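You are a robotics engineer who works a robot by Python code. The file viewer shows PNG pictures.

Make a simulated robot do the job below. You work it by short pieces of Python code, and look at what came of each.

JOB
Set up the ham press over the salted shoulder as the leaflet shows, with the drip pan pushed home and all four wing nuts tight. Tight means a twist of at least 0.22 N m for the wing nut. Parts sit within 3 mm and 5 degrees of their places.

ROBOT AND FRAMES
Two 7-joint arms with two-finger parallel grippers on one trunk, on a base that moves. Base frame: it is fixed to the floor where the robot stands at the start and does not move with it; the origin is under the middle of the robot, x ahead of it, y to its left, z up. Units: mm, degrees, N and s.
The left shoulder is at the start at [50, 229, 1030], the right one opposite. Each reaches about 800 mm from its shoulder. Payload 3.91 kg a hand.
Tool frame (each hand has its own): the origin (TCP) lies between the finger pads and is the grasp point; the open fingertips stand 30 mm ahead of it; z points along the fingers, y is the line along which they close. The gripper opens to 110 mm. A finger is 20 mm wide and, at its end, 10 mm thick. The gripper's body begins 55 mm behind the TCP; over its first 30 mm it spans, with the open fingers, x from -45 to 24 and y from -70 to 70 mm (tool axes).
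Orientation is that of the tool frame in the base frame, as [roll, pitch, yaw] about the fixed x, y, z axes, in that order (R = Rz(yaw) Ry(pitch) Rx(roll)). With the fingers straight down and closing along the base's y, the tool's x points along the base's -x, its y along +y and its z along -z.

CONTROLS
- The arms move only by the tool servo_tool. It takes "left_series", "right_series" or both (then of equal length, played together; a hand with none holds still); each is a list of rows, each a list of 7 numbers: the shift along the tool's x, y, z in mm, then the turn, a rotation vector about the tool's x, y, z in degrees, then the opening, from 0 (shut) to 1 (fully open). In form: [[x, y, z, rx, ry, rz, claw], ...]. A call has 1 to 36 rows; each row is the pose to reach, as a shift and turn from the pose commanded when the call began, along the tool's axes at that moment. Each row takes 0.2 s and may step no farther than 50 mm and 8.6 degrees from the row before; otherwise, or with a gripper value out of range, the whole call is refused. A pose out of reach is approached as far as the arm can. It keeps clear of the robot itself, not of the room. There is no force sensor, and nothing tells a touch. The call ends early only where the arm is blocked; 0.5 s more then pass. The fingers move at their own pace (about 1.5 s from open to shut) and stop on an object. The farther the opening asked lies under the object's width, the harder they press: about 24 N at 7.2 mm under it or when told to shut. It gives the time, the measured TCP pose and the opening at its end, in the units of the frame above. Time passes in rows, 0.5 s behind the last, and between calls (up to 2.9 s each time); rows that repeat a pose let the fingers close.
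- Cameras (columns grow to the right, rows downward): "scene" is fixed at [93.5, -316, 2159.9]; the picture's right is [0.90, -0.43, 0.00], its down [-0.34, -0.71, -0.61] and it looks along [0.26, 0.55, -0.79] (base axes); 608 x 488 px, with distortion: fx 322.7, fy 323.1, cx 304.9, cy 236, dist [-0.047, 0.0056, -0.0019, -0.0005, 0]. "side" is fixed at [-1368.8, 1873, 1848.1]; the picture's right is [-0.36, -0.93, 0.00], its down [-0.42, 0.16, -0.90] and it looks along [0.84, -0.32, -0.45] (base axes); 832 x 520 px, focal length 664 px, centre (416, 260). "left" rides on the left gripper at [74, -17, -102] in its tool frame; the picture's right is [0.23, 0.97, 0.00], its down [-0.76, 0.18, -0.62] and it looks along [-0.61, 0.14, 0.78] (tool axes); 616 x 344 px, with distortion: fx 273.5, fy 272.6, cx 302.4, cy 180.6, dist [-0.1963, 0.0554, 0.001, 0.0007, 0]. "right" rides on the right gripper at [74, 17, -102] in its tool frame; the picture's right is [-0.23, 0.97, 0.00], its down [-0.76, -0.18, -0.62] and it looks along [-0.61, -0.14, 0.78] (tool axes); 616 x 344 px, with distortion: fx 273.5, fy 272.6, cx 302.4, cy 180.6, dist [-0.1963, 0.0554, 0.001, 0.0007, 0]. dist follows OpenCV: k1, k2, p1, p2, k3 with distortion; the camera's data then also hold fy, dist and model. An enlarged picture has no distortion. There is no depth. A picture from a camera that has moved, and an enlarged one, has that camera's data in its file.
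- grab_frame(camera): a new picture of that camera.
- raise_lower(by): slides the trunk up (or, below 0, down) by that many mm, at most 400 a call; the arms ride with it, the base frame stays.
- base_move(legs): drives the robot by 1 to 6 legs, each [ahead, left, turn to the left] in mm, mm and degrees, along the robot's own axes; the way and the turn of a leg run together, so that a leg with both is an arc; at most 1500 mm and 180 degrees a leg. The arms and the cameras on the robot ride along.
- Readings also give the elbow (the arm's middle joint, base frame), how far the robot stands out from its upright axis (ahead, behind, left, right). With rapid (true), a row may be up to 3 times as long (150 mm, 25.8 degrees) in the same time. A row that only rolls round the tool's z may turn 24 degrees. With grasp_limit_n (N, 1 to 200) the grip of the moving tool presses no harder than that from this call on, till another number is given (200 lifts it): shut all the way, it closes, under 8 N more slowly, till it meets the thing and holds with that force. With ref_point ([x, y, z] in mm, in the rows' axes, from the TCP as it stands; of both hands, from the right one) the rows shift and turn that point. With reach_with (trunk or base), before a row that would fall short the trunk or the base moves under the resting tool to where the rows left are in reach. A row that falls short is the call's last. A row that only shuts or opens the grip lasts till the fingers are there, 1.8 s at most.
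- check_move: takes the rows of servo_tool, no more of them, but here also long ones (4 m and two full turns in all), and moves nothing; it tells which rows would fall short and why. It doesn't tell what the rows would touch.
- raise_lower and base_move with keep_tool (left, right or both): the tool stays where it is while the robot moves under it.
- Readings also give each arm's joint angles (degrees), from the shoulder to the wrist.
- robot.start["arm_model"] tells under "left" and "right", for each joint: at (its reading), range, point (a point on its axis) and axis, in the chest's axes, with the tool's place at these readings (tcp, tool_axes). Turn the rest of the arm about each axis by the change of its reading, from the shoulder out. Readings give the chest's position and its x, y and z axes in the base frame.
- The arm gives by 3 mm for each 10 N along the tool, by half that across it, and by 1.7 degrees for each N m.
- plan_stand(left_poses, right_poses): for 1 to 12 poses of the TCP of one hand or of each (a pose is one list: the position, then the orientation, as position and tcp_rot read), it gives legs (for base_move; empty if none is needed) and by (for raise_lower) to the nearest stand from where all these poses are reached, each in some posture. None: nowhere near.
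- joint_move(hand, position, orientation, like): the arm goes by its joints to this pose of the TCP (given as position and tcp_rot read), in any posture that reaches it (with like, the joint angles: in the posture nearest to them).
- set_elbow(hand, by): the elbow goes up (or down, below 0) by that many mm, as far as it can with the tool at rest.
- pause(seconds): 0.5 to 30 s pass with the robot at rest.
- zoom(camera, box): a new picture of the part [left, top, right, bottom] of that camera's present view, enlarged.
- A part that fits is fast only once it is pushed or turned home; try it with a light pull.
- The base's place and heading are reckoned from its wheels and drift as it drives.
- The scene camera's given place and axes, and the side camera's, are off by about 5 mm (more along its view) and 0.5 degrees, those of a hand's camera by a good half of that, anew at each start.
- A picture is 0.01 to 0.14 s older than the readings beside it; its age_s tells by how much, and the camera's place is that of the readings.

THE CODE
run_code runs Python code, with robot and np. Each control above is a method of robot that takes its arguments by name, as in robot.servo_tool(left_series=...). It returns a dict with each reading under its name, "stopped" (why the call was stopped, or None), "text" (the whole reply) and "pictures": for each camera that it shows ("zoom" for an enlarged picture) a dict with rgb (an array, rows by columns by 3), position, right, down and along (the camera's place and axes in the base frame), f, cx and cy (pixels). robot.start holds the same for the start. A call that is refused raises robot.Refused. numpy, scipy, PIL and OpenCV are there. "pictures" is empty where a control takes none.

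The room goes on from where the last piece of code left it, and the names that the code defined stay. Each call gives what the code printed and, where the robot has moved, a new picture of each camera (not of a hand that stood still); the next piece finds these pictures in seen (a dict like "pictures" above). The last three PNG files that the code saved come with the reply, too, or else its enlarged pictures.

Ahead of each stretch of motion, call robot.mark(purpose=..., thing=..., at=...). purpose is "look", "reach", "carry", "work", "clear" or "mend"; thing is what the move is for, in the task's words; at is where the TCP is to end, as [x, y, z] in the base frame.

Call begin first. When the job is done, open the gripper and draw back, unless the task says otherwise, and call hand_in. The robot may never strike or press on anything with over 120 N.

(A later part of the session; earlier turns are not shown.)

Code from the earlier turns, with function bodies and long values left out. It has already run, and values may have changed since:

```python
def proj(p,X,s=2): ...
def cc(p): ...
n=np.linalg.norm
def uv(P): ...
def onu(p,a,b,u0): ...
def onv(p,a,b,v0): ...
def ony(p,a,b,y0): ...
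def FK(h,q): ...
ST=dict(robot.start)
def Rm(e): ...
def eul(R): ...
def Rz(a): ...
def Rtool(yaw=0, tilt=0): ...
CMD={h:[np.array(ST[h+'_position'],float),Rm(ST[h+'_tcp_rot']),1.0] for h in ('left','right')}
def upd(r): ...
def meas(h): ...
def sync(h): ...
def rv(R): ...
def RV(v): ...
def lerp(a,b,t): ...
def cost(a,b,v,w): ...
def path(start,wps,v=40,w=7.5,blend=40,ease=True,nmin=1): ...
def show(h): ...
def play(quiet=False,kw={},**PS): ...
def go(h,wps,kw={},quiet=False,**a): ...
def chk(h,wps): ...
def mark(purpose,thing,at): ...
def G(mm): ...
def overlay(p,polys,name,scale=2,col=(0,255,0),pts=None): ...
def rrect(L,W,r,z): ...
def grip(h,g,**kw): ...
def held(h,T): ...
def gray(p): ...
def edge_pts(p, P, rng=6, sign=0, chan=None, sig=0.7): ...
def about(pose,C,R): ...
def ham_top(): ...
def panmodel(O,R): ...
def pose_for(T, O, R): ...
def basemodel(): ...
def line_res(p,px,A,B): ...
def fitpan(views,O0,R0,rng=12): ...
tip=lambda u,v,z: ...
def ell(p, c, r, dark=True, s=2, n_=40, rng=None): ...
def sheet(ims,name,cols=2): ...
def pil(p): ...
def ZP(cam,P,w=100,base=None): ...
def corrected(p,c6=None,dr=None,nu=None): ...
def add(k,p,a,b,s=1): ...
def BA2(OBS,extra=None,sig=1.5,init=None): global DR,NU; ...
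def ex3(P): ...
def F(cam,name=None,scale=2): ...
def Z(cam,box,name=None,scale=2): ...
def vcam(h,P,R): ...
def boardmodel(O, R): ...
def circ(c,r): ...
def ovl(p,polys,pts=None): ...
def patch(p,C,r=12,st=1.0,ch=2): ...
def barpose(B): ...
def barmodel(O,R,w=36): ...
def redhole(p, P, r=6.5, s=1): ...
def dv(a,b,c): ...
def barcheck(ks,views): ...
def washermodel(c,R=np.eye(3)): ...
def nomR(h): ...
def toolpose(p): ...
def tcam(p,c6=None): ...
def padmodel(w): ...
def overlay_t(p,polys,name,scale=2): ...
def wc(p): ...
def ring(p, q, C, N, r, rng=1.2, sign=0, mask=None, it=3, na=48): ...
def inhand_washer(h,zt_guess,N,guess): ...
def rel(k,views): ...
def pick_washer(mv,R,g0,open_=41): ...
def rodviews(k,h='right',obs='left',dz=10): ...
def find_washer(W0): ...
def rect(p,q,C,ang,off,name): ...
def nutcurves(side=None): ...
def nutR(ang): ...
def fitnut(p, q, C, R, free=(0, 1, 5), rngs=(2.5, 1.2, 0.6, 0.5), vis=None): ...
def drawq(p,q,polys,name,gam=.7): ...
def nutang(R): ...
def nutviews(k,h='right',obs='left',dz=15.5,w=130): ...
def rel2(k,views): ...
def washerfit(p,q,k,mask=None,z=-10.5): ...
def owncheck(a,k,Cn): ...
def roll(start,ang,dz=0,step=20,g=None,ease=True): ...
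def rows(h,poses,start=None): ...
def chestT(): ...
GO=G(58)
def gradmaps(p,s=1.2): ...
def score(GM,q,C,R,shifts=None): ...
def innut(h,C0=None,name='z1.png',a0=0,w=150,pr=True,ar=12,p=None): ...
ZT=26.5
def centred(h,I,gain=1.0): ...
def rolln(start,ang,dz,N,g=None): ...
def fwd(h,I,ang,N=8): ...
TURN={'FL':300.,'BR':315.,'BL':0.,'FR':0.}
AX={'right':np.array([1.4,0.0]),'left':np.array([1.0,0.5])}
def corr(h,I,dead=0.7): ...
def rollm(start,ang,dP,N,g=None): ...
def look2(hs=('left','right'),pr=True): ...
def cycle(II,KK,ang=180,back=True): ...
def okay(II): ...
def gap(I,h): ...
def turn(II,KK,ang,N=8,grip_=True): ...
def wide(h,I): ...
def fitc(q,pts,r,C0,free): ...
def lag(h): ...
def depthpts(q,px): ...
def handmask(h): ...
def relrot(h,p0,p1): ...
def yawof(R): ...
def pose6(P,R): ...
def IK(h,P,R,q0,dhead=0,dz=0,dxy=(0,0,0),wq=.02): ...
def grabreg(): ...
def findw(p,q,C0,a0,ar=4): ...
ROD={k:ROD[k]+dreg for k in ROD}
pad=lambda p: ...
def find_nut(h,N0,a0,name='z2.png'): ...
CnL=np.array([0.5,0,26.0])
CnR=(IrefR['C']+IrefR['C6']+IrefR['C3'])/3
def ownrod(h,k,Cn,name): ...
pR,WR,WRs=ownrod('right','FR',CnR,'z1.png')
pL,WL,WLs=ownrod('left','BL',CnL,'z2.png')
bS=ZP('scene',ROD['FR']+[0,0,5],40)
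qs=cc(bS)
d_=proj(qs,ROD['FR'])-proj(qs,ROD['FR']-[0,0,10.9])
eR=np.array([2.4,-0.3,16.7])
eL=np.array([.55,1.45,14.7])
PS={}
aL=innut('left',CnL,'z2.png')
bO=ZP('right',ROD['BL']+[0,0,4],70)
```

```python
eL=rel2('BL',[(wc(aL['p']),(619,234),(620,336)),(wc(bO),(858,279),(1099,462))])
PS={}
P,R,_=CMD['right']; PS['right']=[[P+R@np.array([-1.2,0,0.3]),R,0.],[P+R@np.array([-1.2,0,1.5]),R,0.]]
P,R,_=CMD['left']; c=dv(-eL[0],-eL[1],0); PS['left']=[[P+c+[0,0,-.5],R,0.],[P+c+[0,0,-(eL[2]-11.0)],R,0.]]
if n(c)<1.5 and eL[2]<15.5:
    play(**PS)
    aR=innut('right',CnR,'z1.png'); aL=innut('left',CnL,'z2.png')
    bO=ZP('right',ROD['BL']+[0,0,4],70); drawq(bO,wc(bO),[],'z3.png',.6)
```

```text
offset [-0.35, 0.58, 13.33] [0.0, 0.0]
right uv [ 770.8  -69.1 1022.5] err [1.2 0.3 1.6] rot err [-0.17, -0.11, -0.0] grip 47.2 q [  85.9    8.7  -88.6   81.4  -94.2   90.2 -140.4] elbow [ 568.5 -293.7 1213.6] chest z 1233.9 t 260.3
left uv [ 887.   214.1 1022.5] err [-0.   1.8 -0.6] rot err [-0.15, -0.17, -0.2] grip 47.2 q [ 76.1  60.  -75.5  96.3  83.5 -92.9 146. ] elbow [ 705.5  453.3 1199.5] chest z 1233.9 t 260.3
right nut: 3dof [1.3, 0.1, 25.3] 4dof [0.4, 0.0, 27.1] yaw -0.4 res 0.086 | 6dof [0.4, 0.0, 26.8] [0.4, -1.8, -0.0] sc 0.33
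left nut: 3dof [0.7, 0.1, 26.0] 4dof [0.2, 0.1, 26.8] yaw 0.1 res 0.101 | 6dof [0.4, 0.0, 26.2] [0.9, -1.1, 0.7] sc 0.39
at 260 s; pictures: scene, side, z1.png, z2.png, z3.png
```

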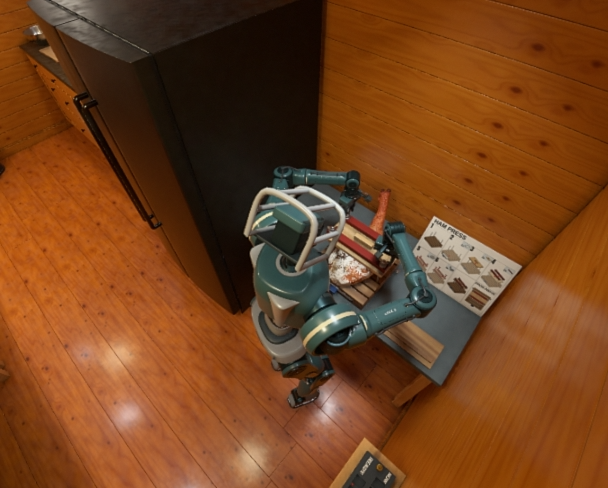

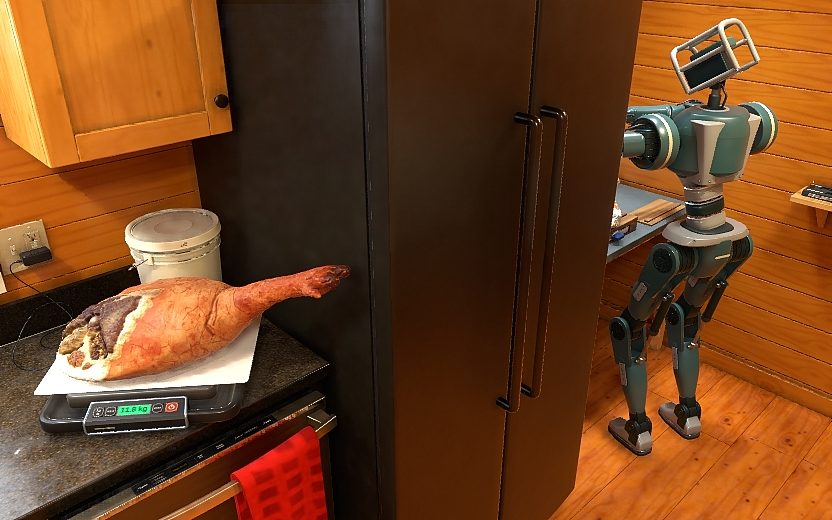

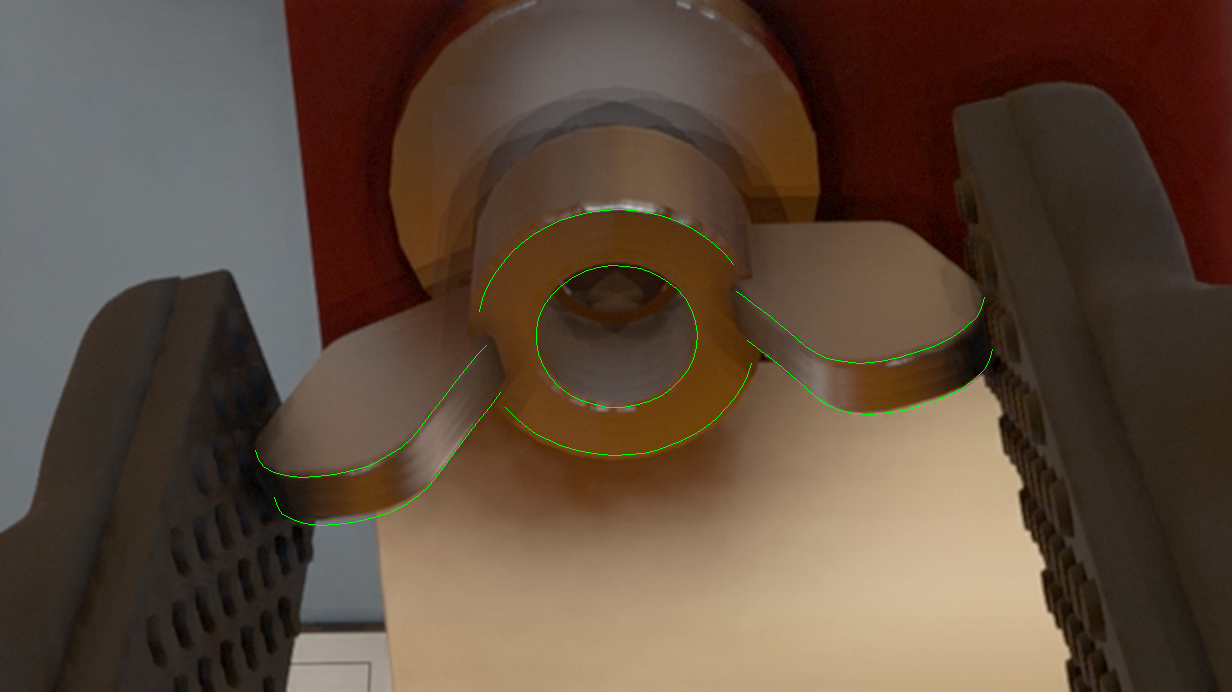

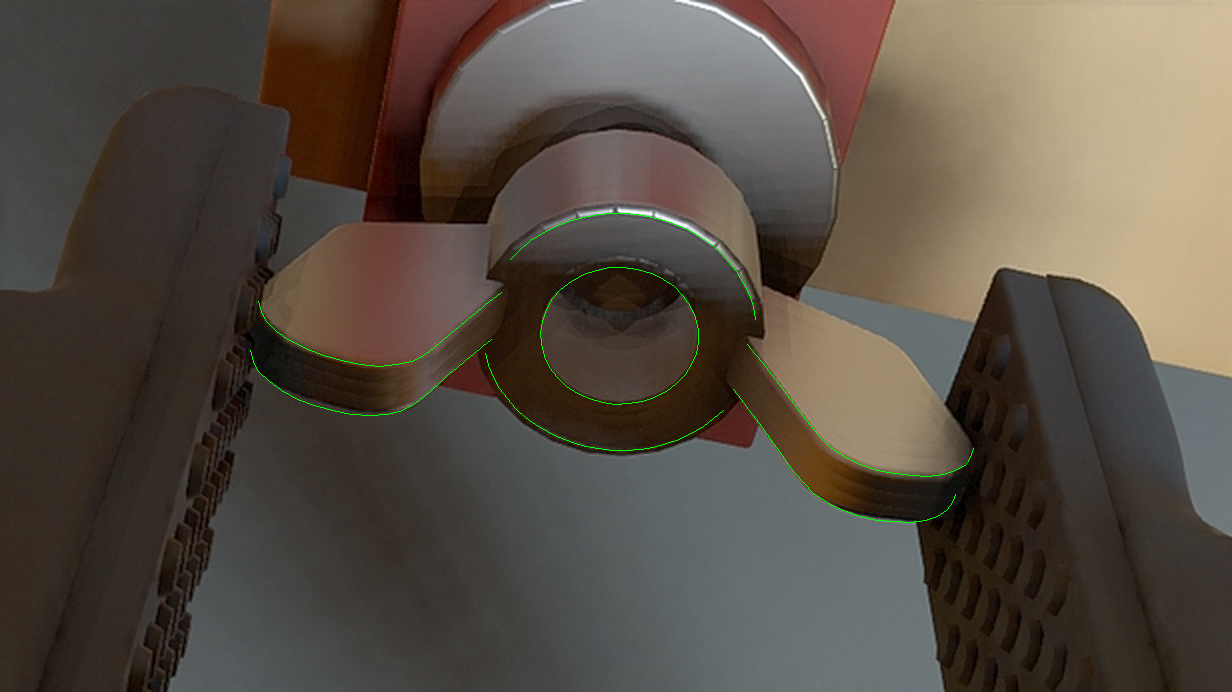

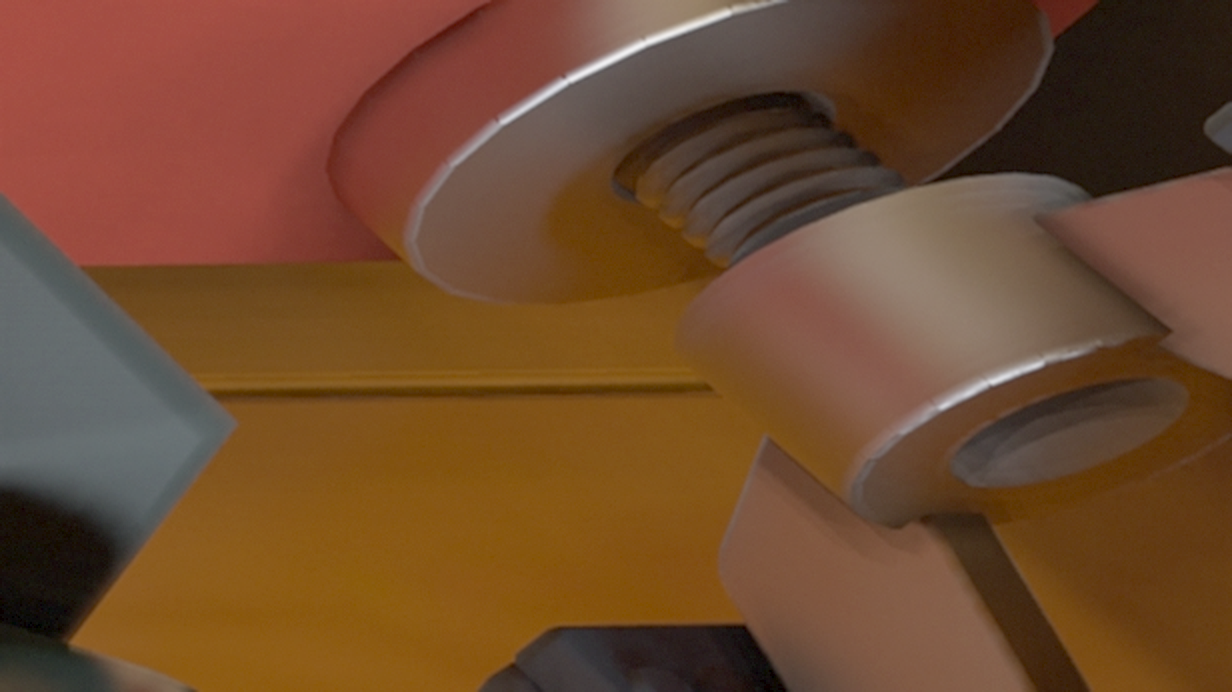

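```python
KK={'left':'BL','right':'FR'}
mark('work','third and fourth wing nuts',CMD['right'][0])
PS={}
for h in KK:
    st=[CMD[h][0]+[0,0,-1.5],CMD[h][1],0.]; PS[h]=[st]+roll(st,290,-1.0,step=20); TURN[KK[h]]=290.
play(**PS)
II=look2()
for h in KK: gap(II[h],h)
```

```text
left uv [ 887.7  213.1 1020.8] err [0.6 0.7 0.2] rot err [0.1, 0.0, 0.2] grip 47.2 q [  78.4   60.1  -79.5   96.4   84.2  -91.  -143.2] elbow [ 705.7  451.4 1205.8] chest z 1238.1 t 264.2
right uv [ 770.4  -68.4 1019.9] err [0.7 1.  1.5] rot err [0.22, -0.46, 0.2] grip 47.2 q [  77.5    8.2  -78.4   82.  -104.1   97.4  148.3] elbow [ 565.4 -286.7 1173.6] chest z 1238.1 t 264.2
left C [0.5, 0.1, 26.5] yaw 0.3 sc 0.40 | right C [1.3, 0.1, 25.5] yaw -0.6 sc 0.33 t 264.2 j7 [-143.2, 148.3]
left rod tip under hub top [np.float64(-2.4), np.float64(-2.3), np.float64(-2.2)] washer under hub top [np.float64(18.6), np.float64(20.8), np.float64(21.0)] turned 290.0 count says 9.8
right rod tip under hub top [np.float64(8.7), np.float64(8.6), np.float64(8.5)] washer under hub top [np.float64(21.4), np.float64(21.1), np.float64(21.6)] turned 290.0 count says 9.8
at 264 s; pictures: scene, right, left, side, z1.png, z2.png
```

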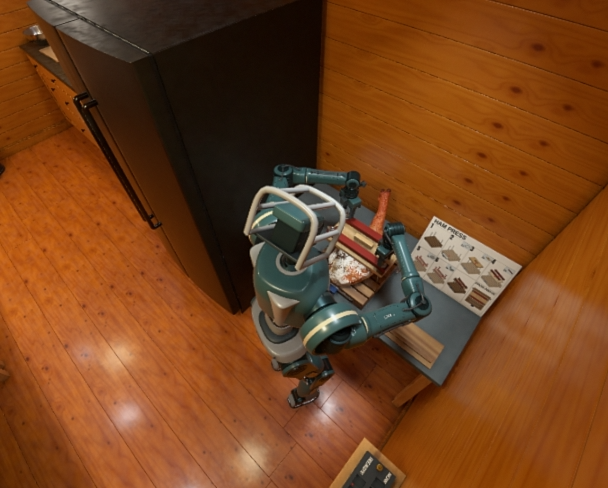

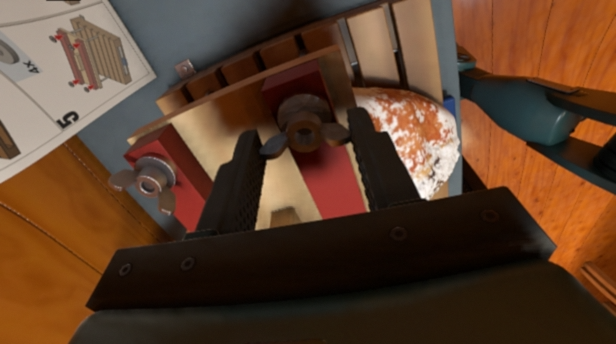

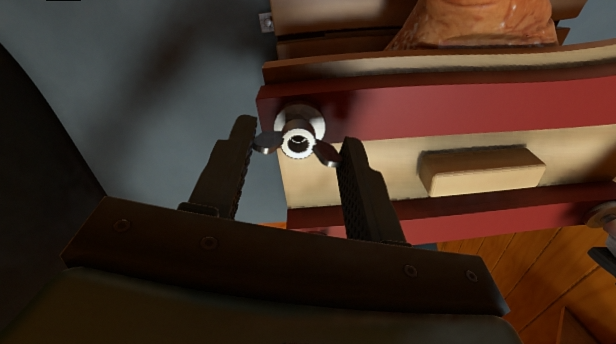

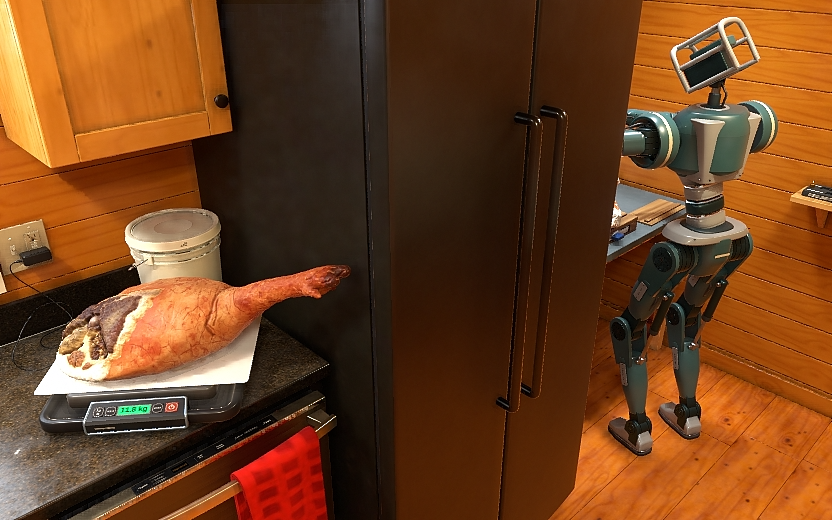

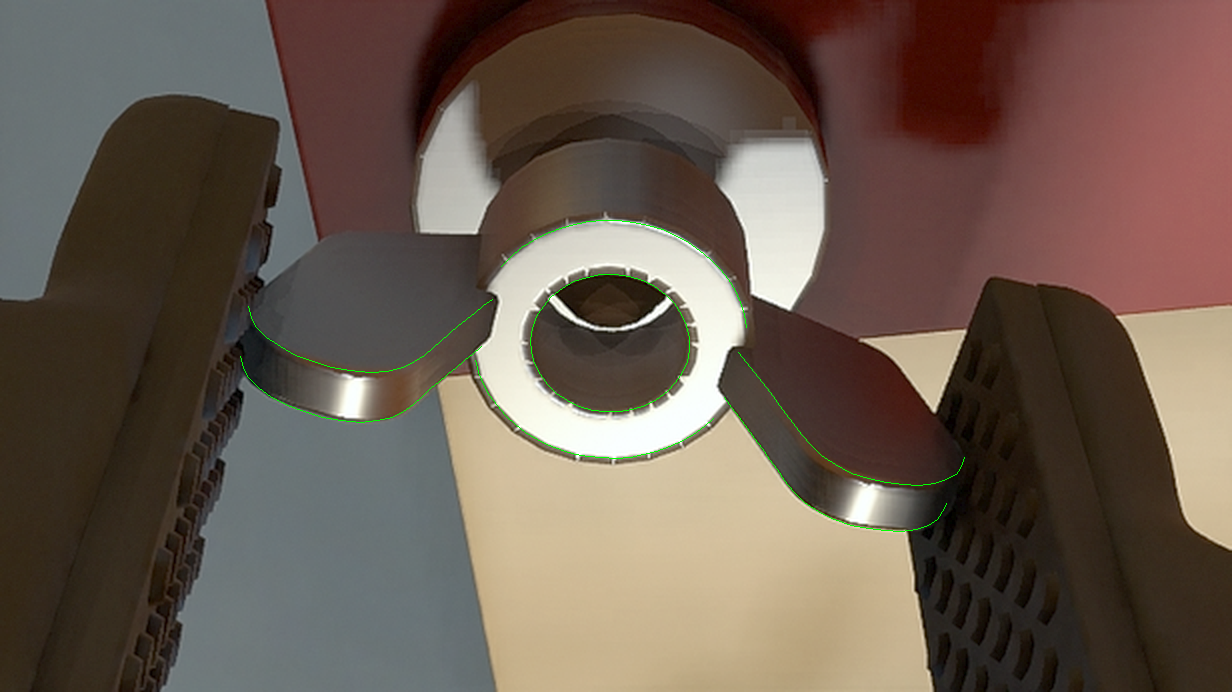

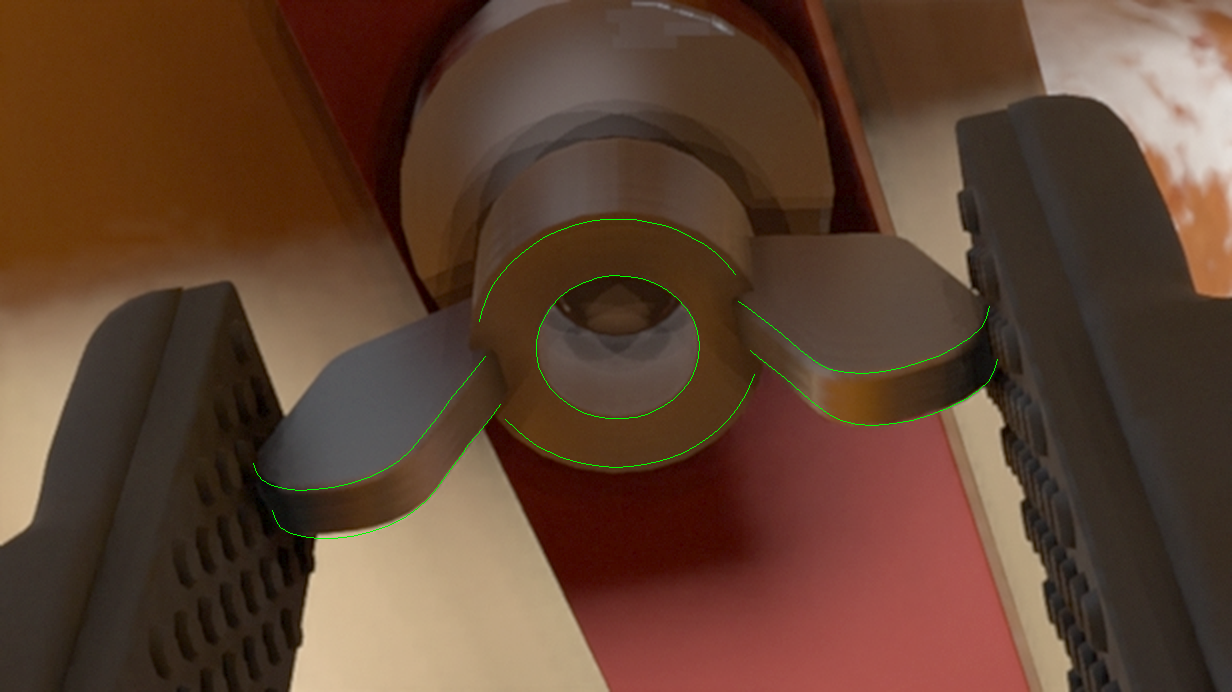

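```python
PS={}
for h in KK:
    s=CMD[h][:2]+[GO]; PS[h]=[s]+rollm(s,-180,[0,0,1.2],8)
play(quiet=True,**PS)
II=look2()
for i in range(4):
    if not okay(II): print('check'); break
    r=cycle(II,KK)
    II=look2()
    if r['stopped']: break
for h in KK: gap(II[h],h)
show('left'); show('right')
```

```text
left C [0.0, 0.8, 26.0] yaw -0.2 sc 0.41 | right C [0.8, 2.2, 25.7] yaw -0.4 sc 0.35 t 266.7 j7 [36.5, -30.4]
left C [1.8, 2.2, 26.3] yaw -0.6 sc 0.40 | right C [0.8, 0.7, 26.0] yaw -0.6 sc 0.36 t 271.6 j7 [36.7, -30.6]
left C [1.3, -1.0, 26.2] yaw 0.0 sc 0.41 | right C [1.5, -0.3, 26.0] yaw -0.9 sc 0.35 t 276.5 j7 [36.1, -30.7]
left C [0.4, 0.4, 25.7] yaw -0.6 sc 0.41 | right C [1.5, -1.3, 26.0] yaw -0.7 sc 0.36 t 281.4 j7 [36.5, -31.0]
left C [1.0, 1.3, 25.6] yaw -0.6 sc 0.41 | right C [1.3, 0.3, 26.0] yaw -1.0 sc 0.35 t 286.3 j7 [36.5, -30.4]
left rod tip under hub top [np.float64(-1.2), np.float64(-1.1), np.float64(-2.7)] washer under hub top [np.float64(17.5), np.float64(17.4), np.float64(17.3)] turned 1010.0 count says 6.8
right rod tip under hub top [np.float64(-2.0), np.float64(6.2), np.float64(6.5)] washer under hub top [np.float64(15.1), np.float64(14.4), np.float64(20.4)] turned 1010.0 count says 6.8
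left uv [ 887.   211.9 1018.9] err [-0.7 -0.7 -0.8] rot err [0.1, 0.1, -0.0] grip 58.2 q [ 75.2  59.5 -75.3  96.2  82.8 -92.8  36.5] elbow [ 708.1  451.7 1195. ] chest z 1235.9 t 286.3
right uv [ 771.3  -70.5 1017.5] err [ 0.3 -0.  -0.2] rot err [-0.29, -0.07, -0.1] grip 58.3 q [ 84.    8.8 -87.3  81.5 -96.3  91.  -30.4] elbow [ 569.6 -294.5 1205.4] chest z 1235.9 t 286.3
at 286 s; pictures: scene, right, left, side, z1.png, z2.png
```

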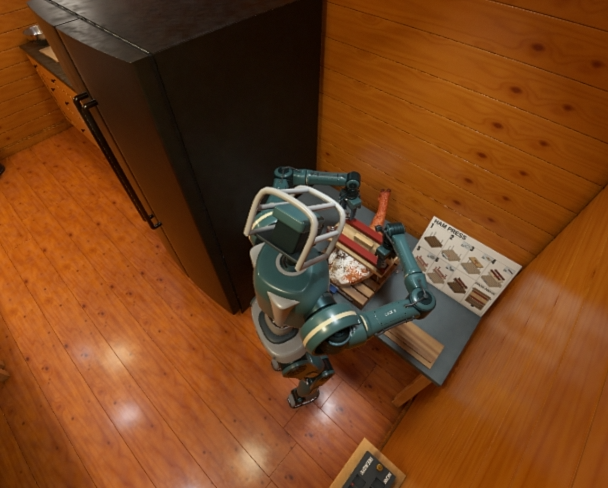

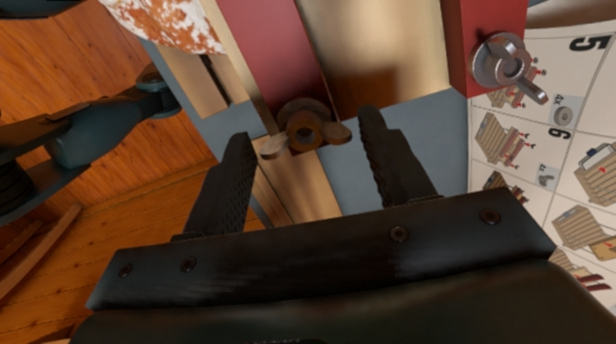

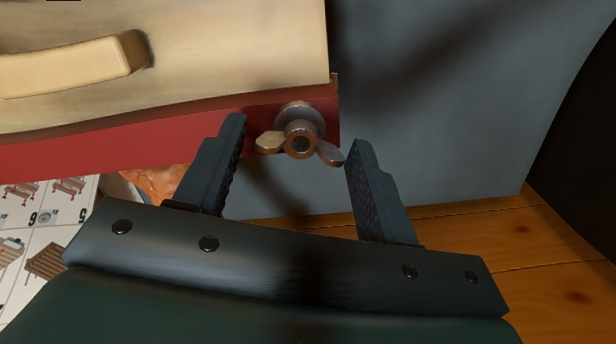

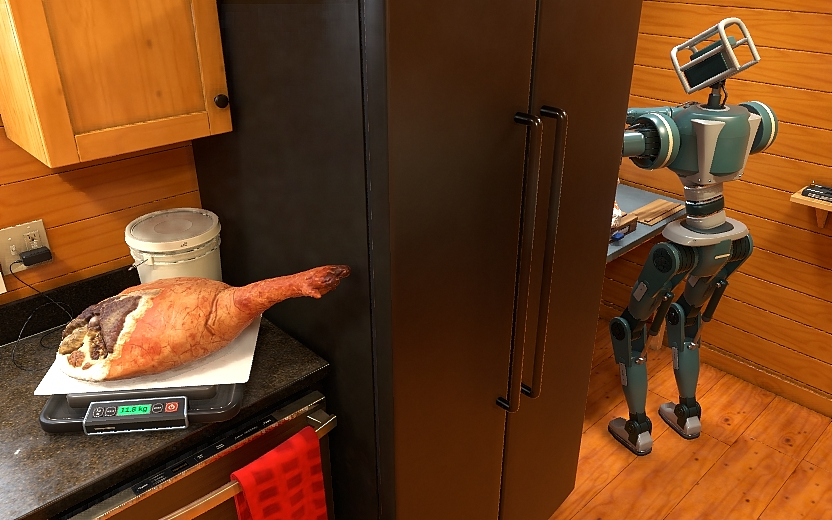

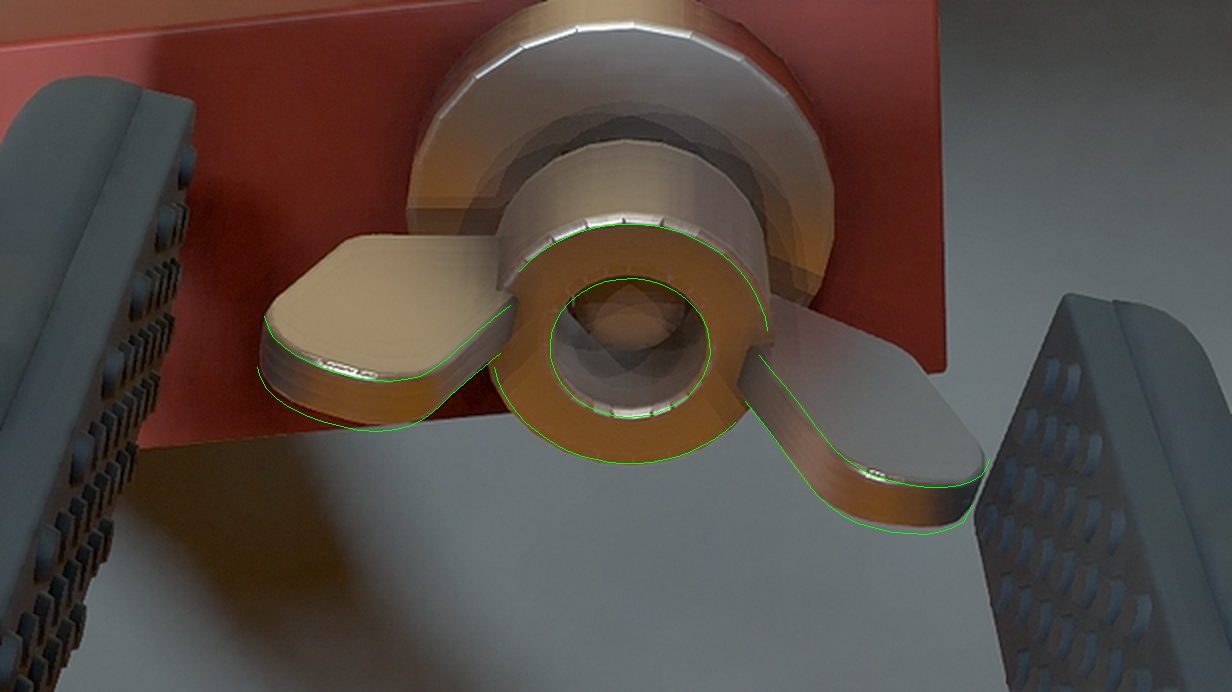

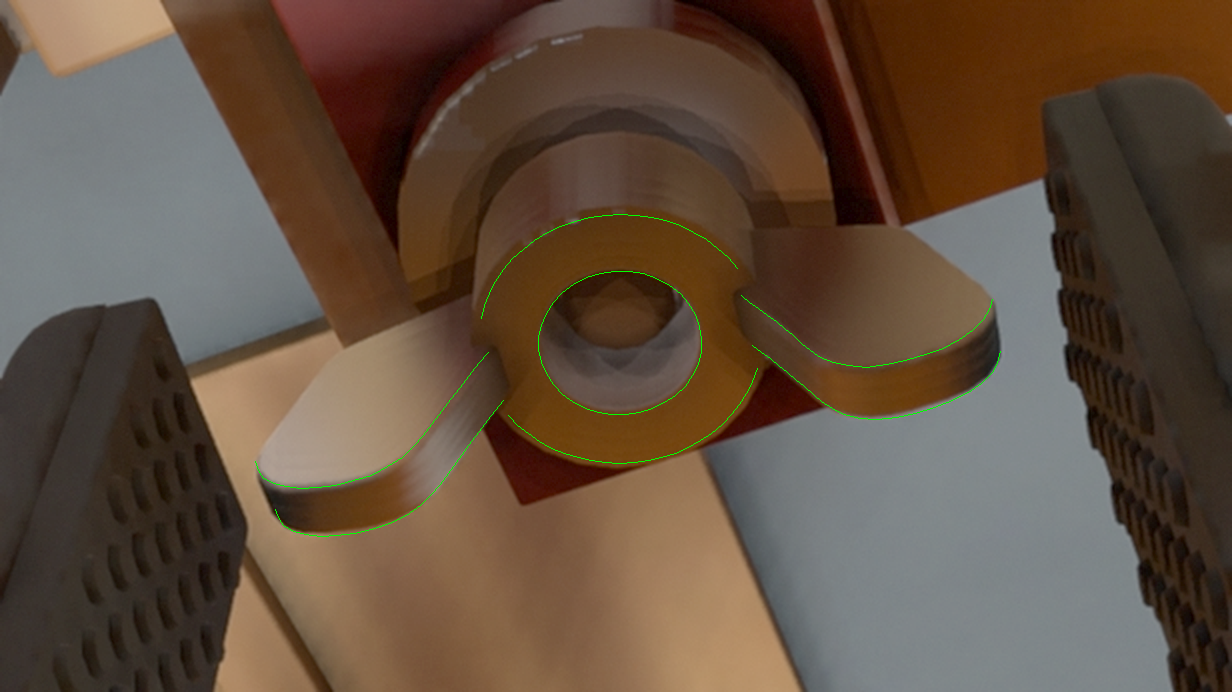

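```python
def cycle2(II,KK,back=180):
    PS={}; cs={h:corr(h,II[h]) for h in KK}; need=any(n(cs[h][:2])>1.0 or abs(II[h]['yaw'])>3 for h in KK)
    for h in KK:
        P,R,g=CMD[h]; ps=[]
        if need: P=P+cs[h]; ps.append([P,R,g]); cs[h]=cs[h]*0
        ps.append([P,R,0.]); ps+=rollm(ps[-1],180,[0,0,-.75],8); ps.append(ps[-1]); ps.append(ps[-1][:2]+[GO])
        ps+=rollm(ps[-1],-back,cs[h]*.7,9); PS[h]=ps; TURN[KK[h]]+=180
    return play(quiet=True,**PS)
good=True
for i in range(3):
    if not okay(II): print('check'); good=False; break
    r=cycle(II,KK); II=look2()
    if r['stopped']: good=False; break
if good and okay(II):
    cycle2(II,KK,196)
    II={h:innut(h,[AX[h][0],AX[h][1],ZT],'z%d.png'%(i+1),a0=15) for i,h in enumerate(KK)}
    for h in KK: gap(II[h],h)
```

```text
left C [0.6, 0.2, 26.0] yaw -0.6 sc 0.40 | right C [1.8, 1.4, 26.7] yaw -1.2 sc 0.34 t 291.0 j7 [36.4, -30.4]
left C [0.9, 1.3, 26.7] yaw -0.7 sc 0.40 | right C [2.1, -0.7, 26.2] yaw -1.0 sc 0.35 t 295.9 j7 [36.5, -30.8]
left C [1.5, 0.4, 26.6] yaw -0.3 sc 0.40 | right C [1.2, -0.5, 26.4] yaw -1.1 sc 0.35 t 300.6 j7 [36.4, -31.1]
left nut: 3dof [1.3, 0.1, 26.5] 4dof [1.2, 0.1, 26.5] yaw 15.5 res 0.068 | 6dof [1.0, 0.1, 26.7] [-0.1, -1.2, 15.2] sc 0.40
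right nut: 3dof [1.3, 1.0, 26.5] 4dof [0.7, 0.8, 27.7] yaw 14.6 res 0.085 | 6dof [0.7, 0.8, 27.2] [0.4, -1.7, 14.8] sc 0.36
left rod tip under hub top [np.float64(-1.0), np.float64(-1.6), np.float64(-1.2)] washer under hub top [np.float64(15.3), np.float64(13.8), np.float64(13.0)] turned 1730.0 count says 3.8
right rod tip under hub top [np.float64(3.9), np.float64(3.8), np.float64(3.7)] washer under hub top [np.float64(12.0), np.float64(12.2), np.float64(18.5)] turned 1730.0 count says 3.8
at 306 s; pictures: scene, right, left, side, z1.png, z2.png
```

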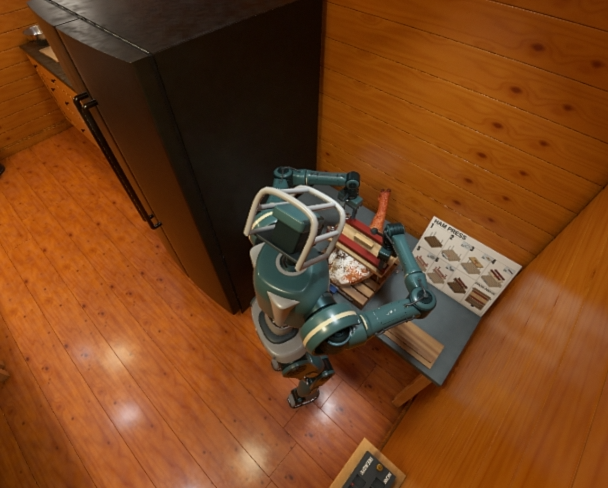

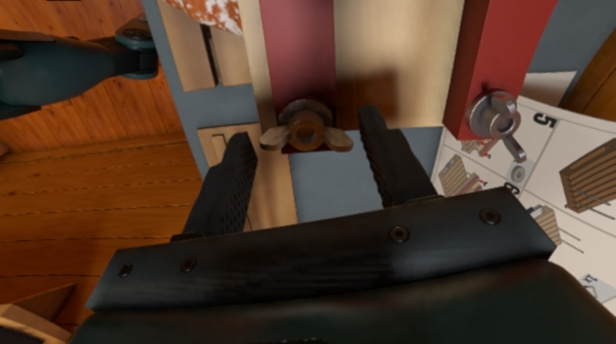

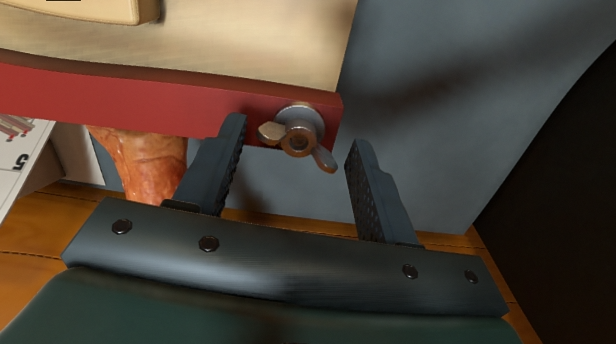

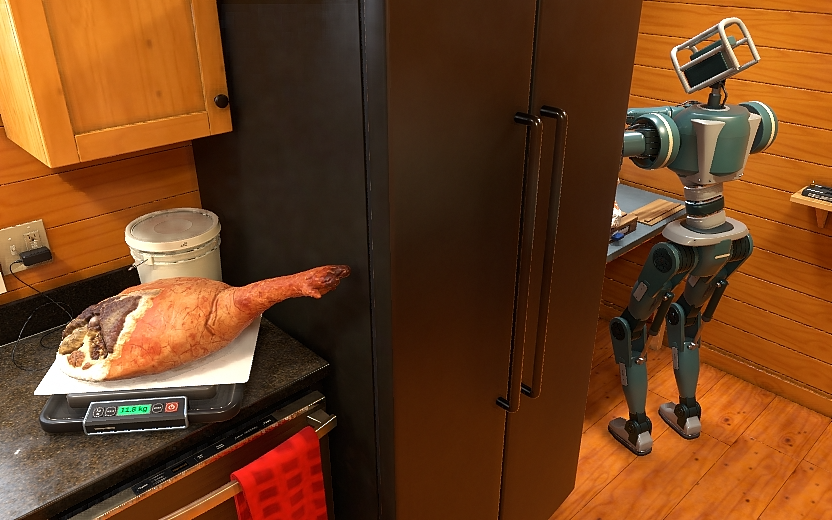

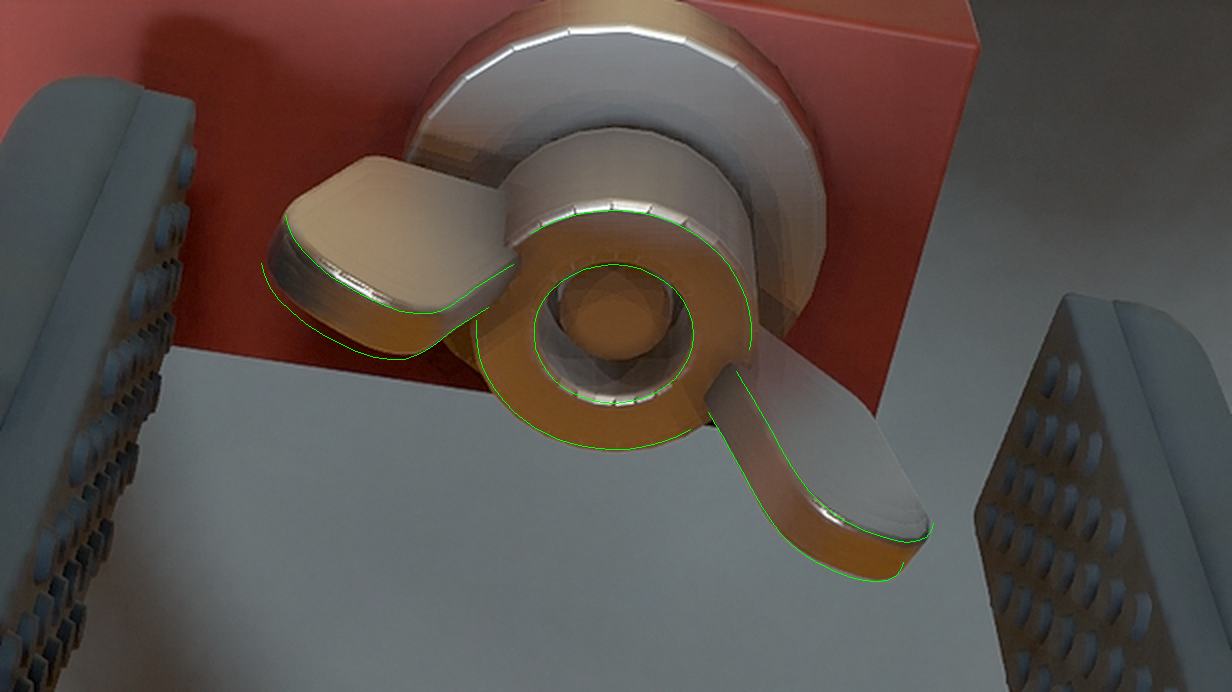

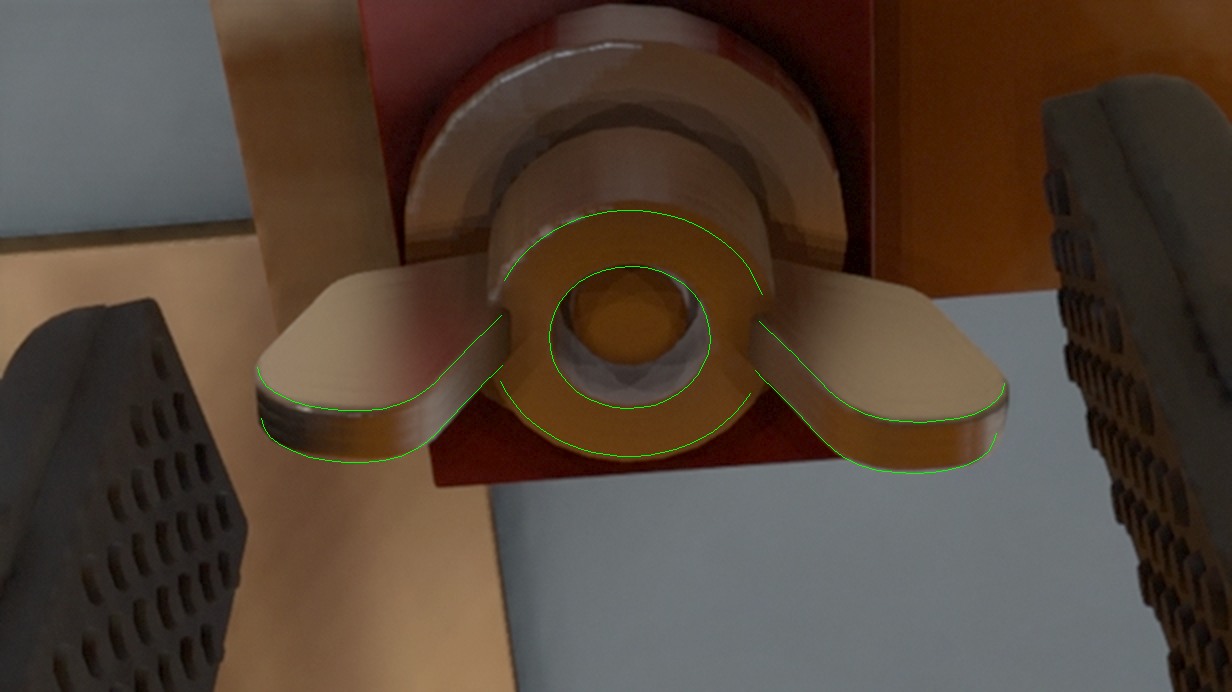

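```python
PS={}
for h in KK:
    P,R,_=CMD[h]; s=[P,R,0.]; PS[h]=[s,s]+[[P+[0,0,-a/240],R@RV([0,0,a]),0.] for a in (12,28,43,54,62,67,70)]; TURN[KK[h]]+=70
play(quiet=True,**PS)
for h in KK: print(h,'lag',lag(h),'grip',ST[h+'_grip_width'],'j7',ST[h+'_joint angles'][6])
JJ={h:innut(h,[AX[h][0],AX[h][1],ZT],'z%d.png'%(i+1),a0=10,ar=18) for i,h in enumerate(KK)}
```

```text
left lag [-0.3, 0.2, 0.7] grip 45.7 j7 -17.4
right lag [0.0, 0.1, 0.5] grip 46.4 j7 22.6
left nut: 3dof [1.1, 0.1, 26.5] 4dof [1.0, 0.1, 26.6] yaw 16.9 res 0.098 | 6dof [0.9, 0.0, 26.6] [0.6, -0.8, 17.1] sc 0.39
right nut: 3dof [1.3, 0.0, 26.5] 4dof [1.7, 0.1, 25.9] yaw 14.1 res 0.087 | 6dof [1.5, 0.1, 26.1] [-1.0, -1.2, 13.2] sc 0.34
at 308 s; pictures: scene, right, left, side, z1.png, z2.png
```

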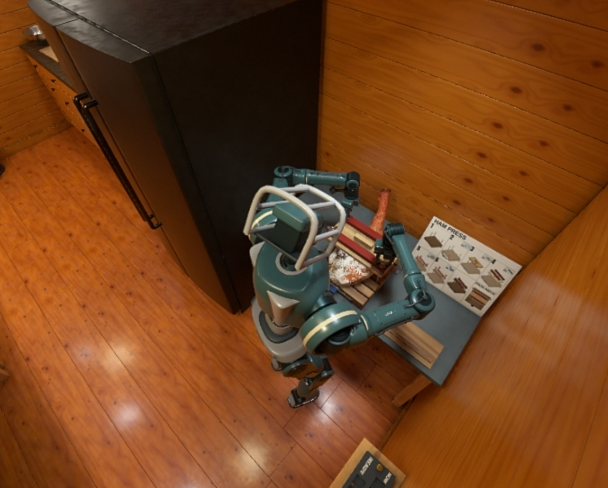

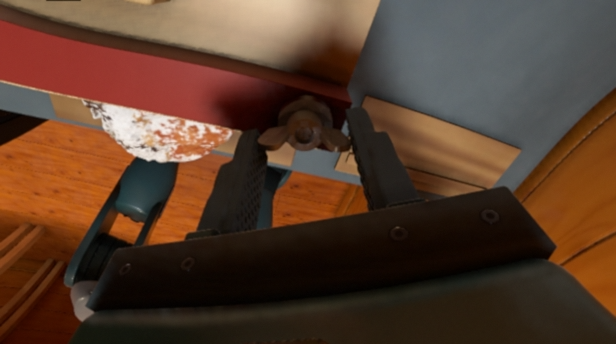

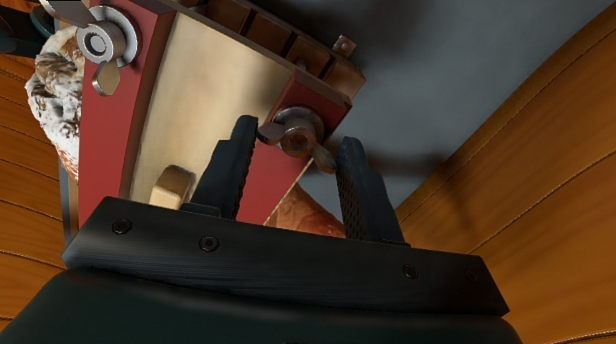

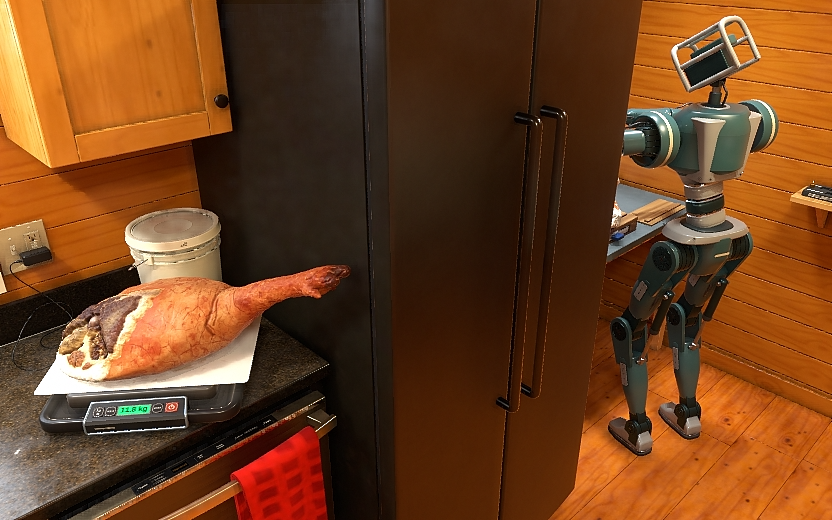

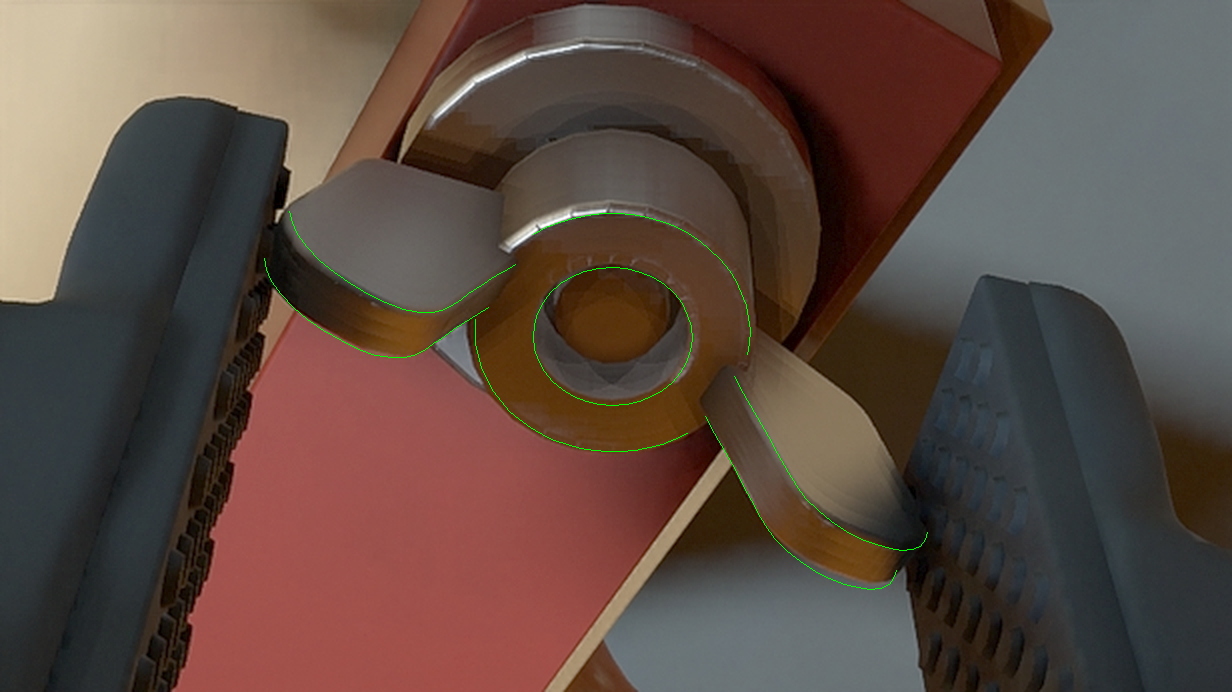

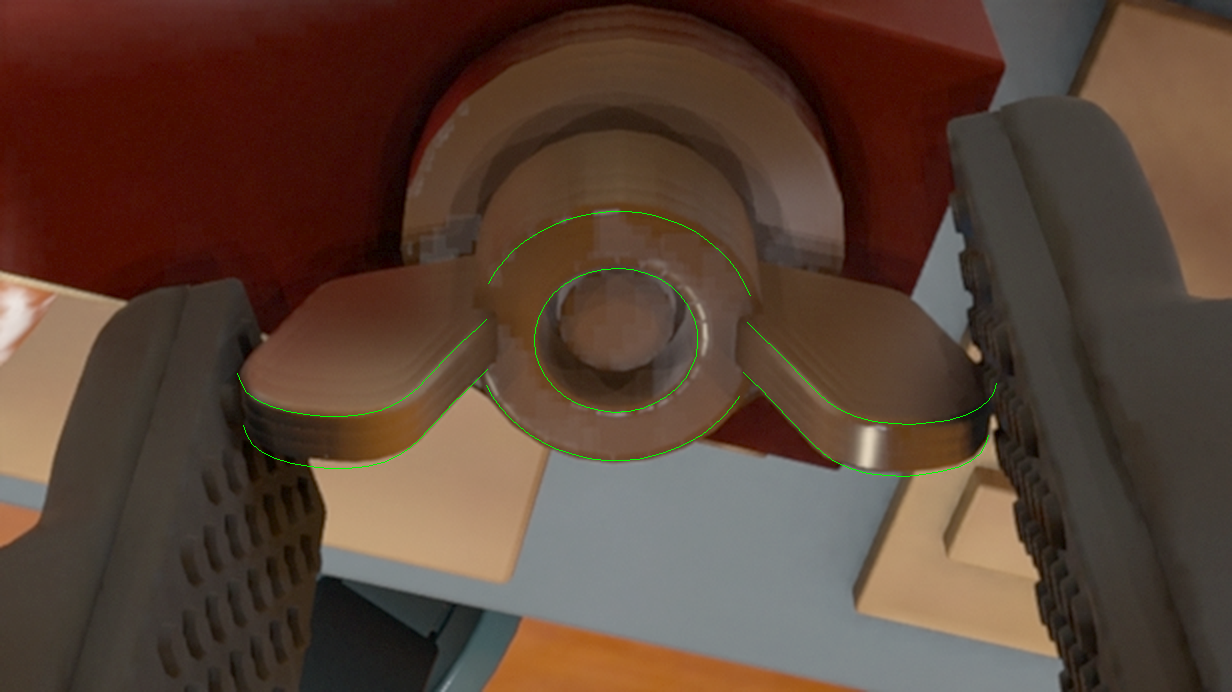

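```python
F0={h:F(h) for h in KK}
turn(None,KK,8,N=3,grip_=False)
JJ2={h:innut(h,[AX[h][0],AX[h][1],ZT],'z%d.png'%(i+1),a0=10,ar=15) for i,h in enumerate(KK)}
FT={h:F(h) for h in KK}
```

```text
left BL turned 1808.0 lag [-0.1, 0.0, 0.9] pos err [-1.1 -0.4 -1.4] grip 46.7 j7 -25.0
right FR turned 1808.0 lag [0.1, -0.0, 0.8] pos err [0.3 0.  1.1] grip 46.8 j7 30.4
left nut: 3dof [1.0, -0.1, 26.5] 4dof [-0.6, 0.2, 29.4] yaw 9.6 res 0.090 | 6dof [-0.9, 0.3, 30.1] [-1.0, 0.2, 8.9] sc 0.38
right nut: 3dof [1.0, 0.1, 26.5] 4dof [1.6, 0.2, 25.5] yaw 8.1 res 0.090 | 6dof [1.5, 0.2, 25.6] [-0.4, -1.1, 7.8] sc 0.36
at 310 s; pictures: scene, right, left, side, z1.png, z2.png
```

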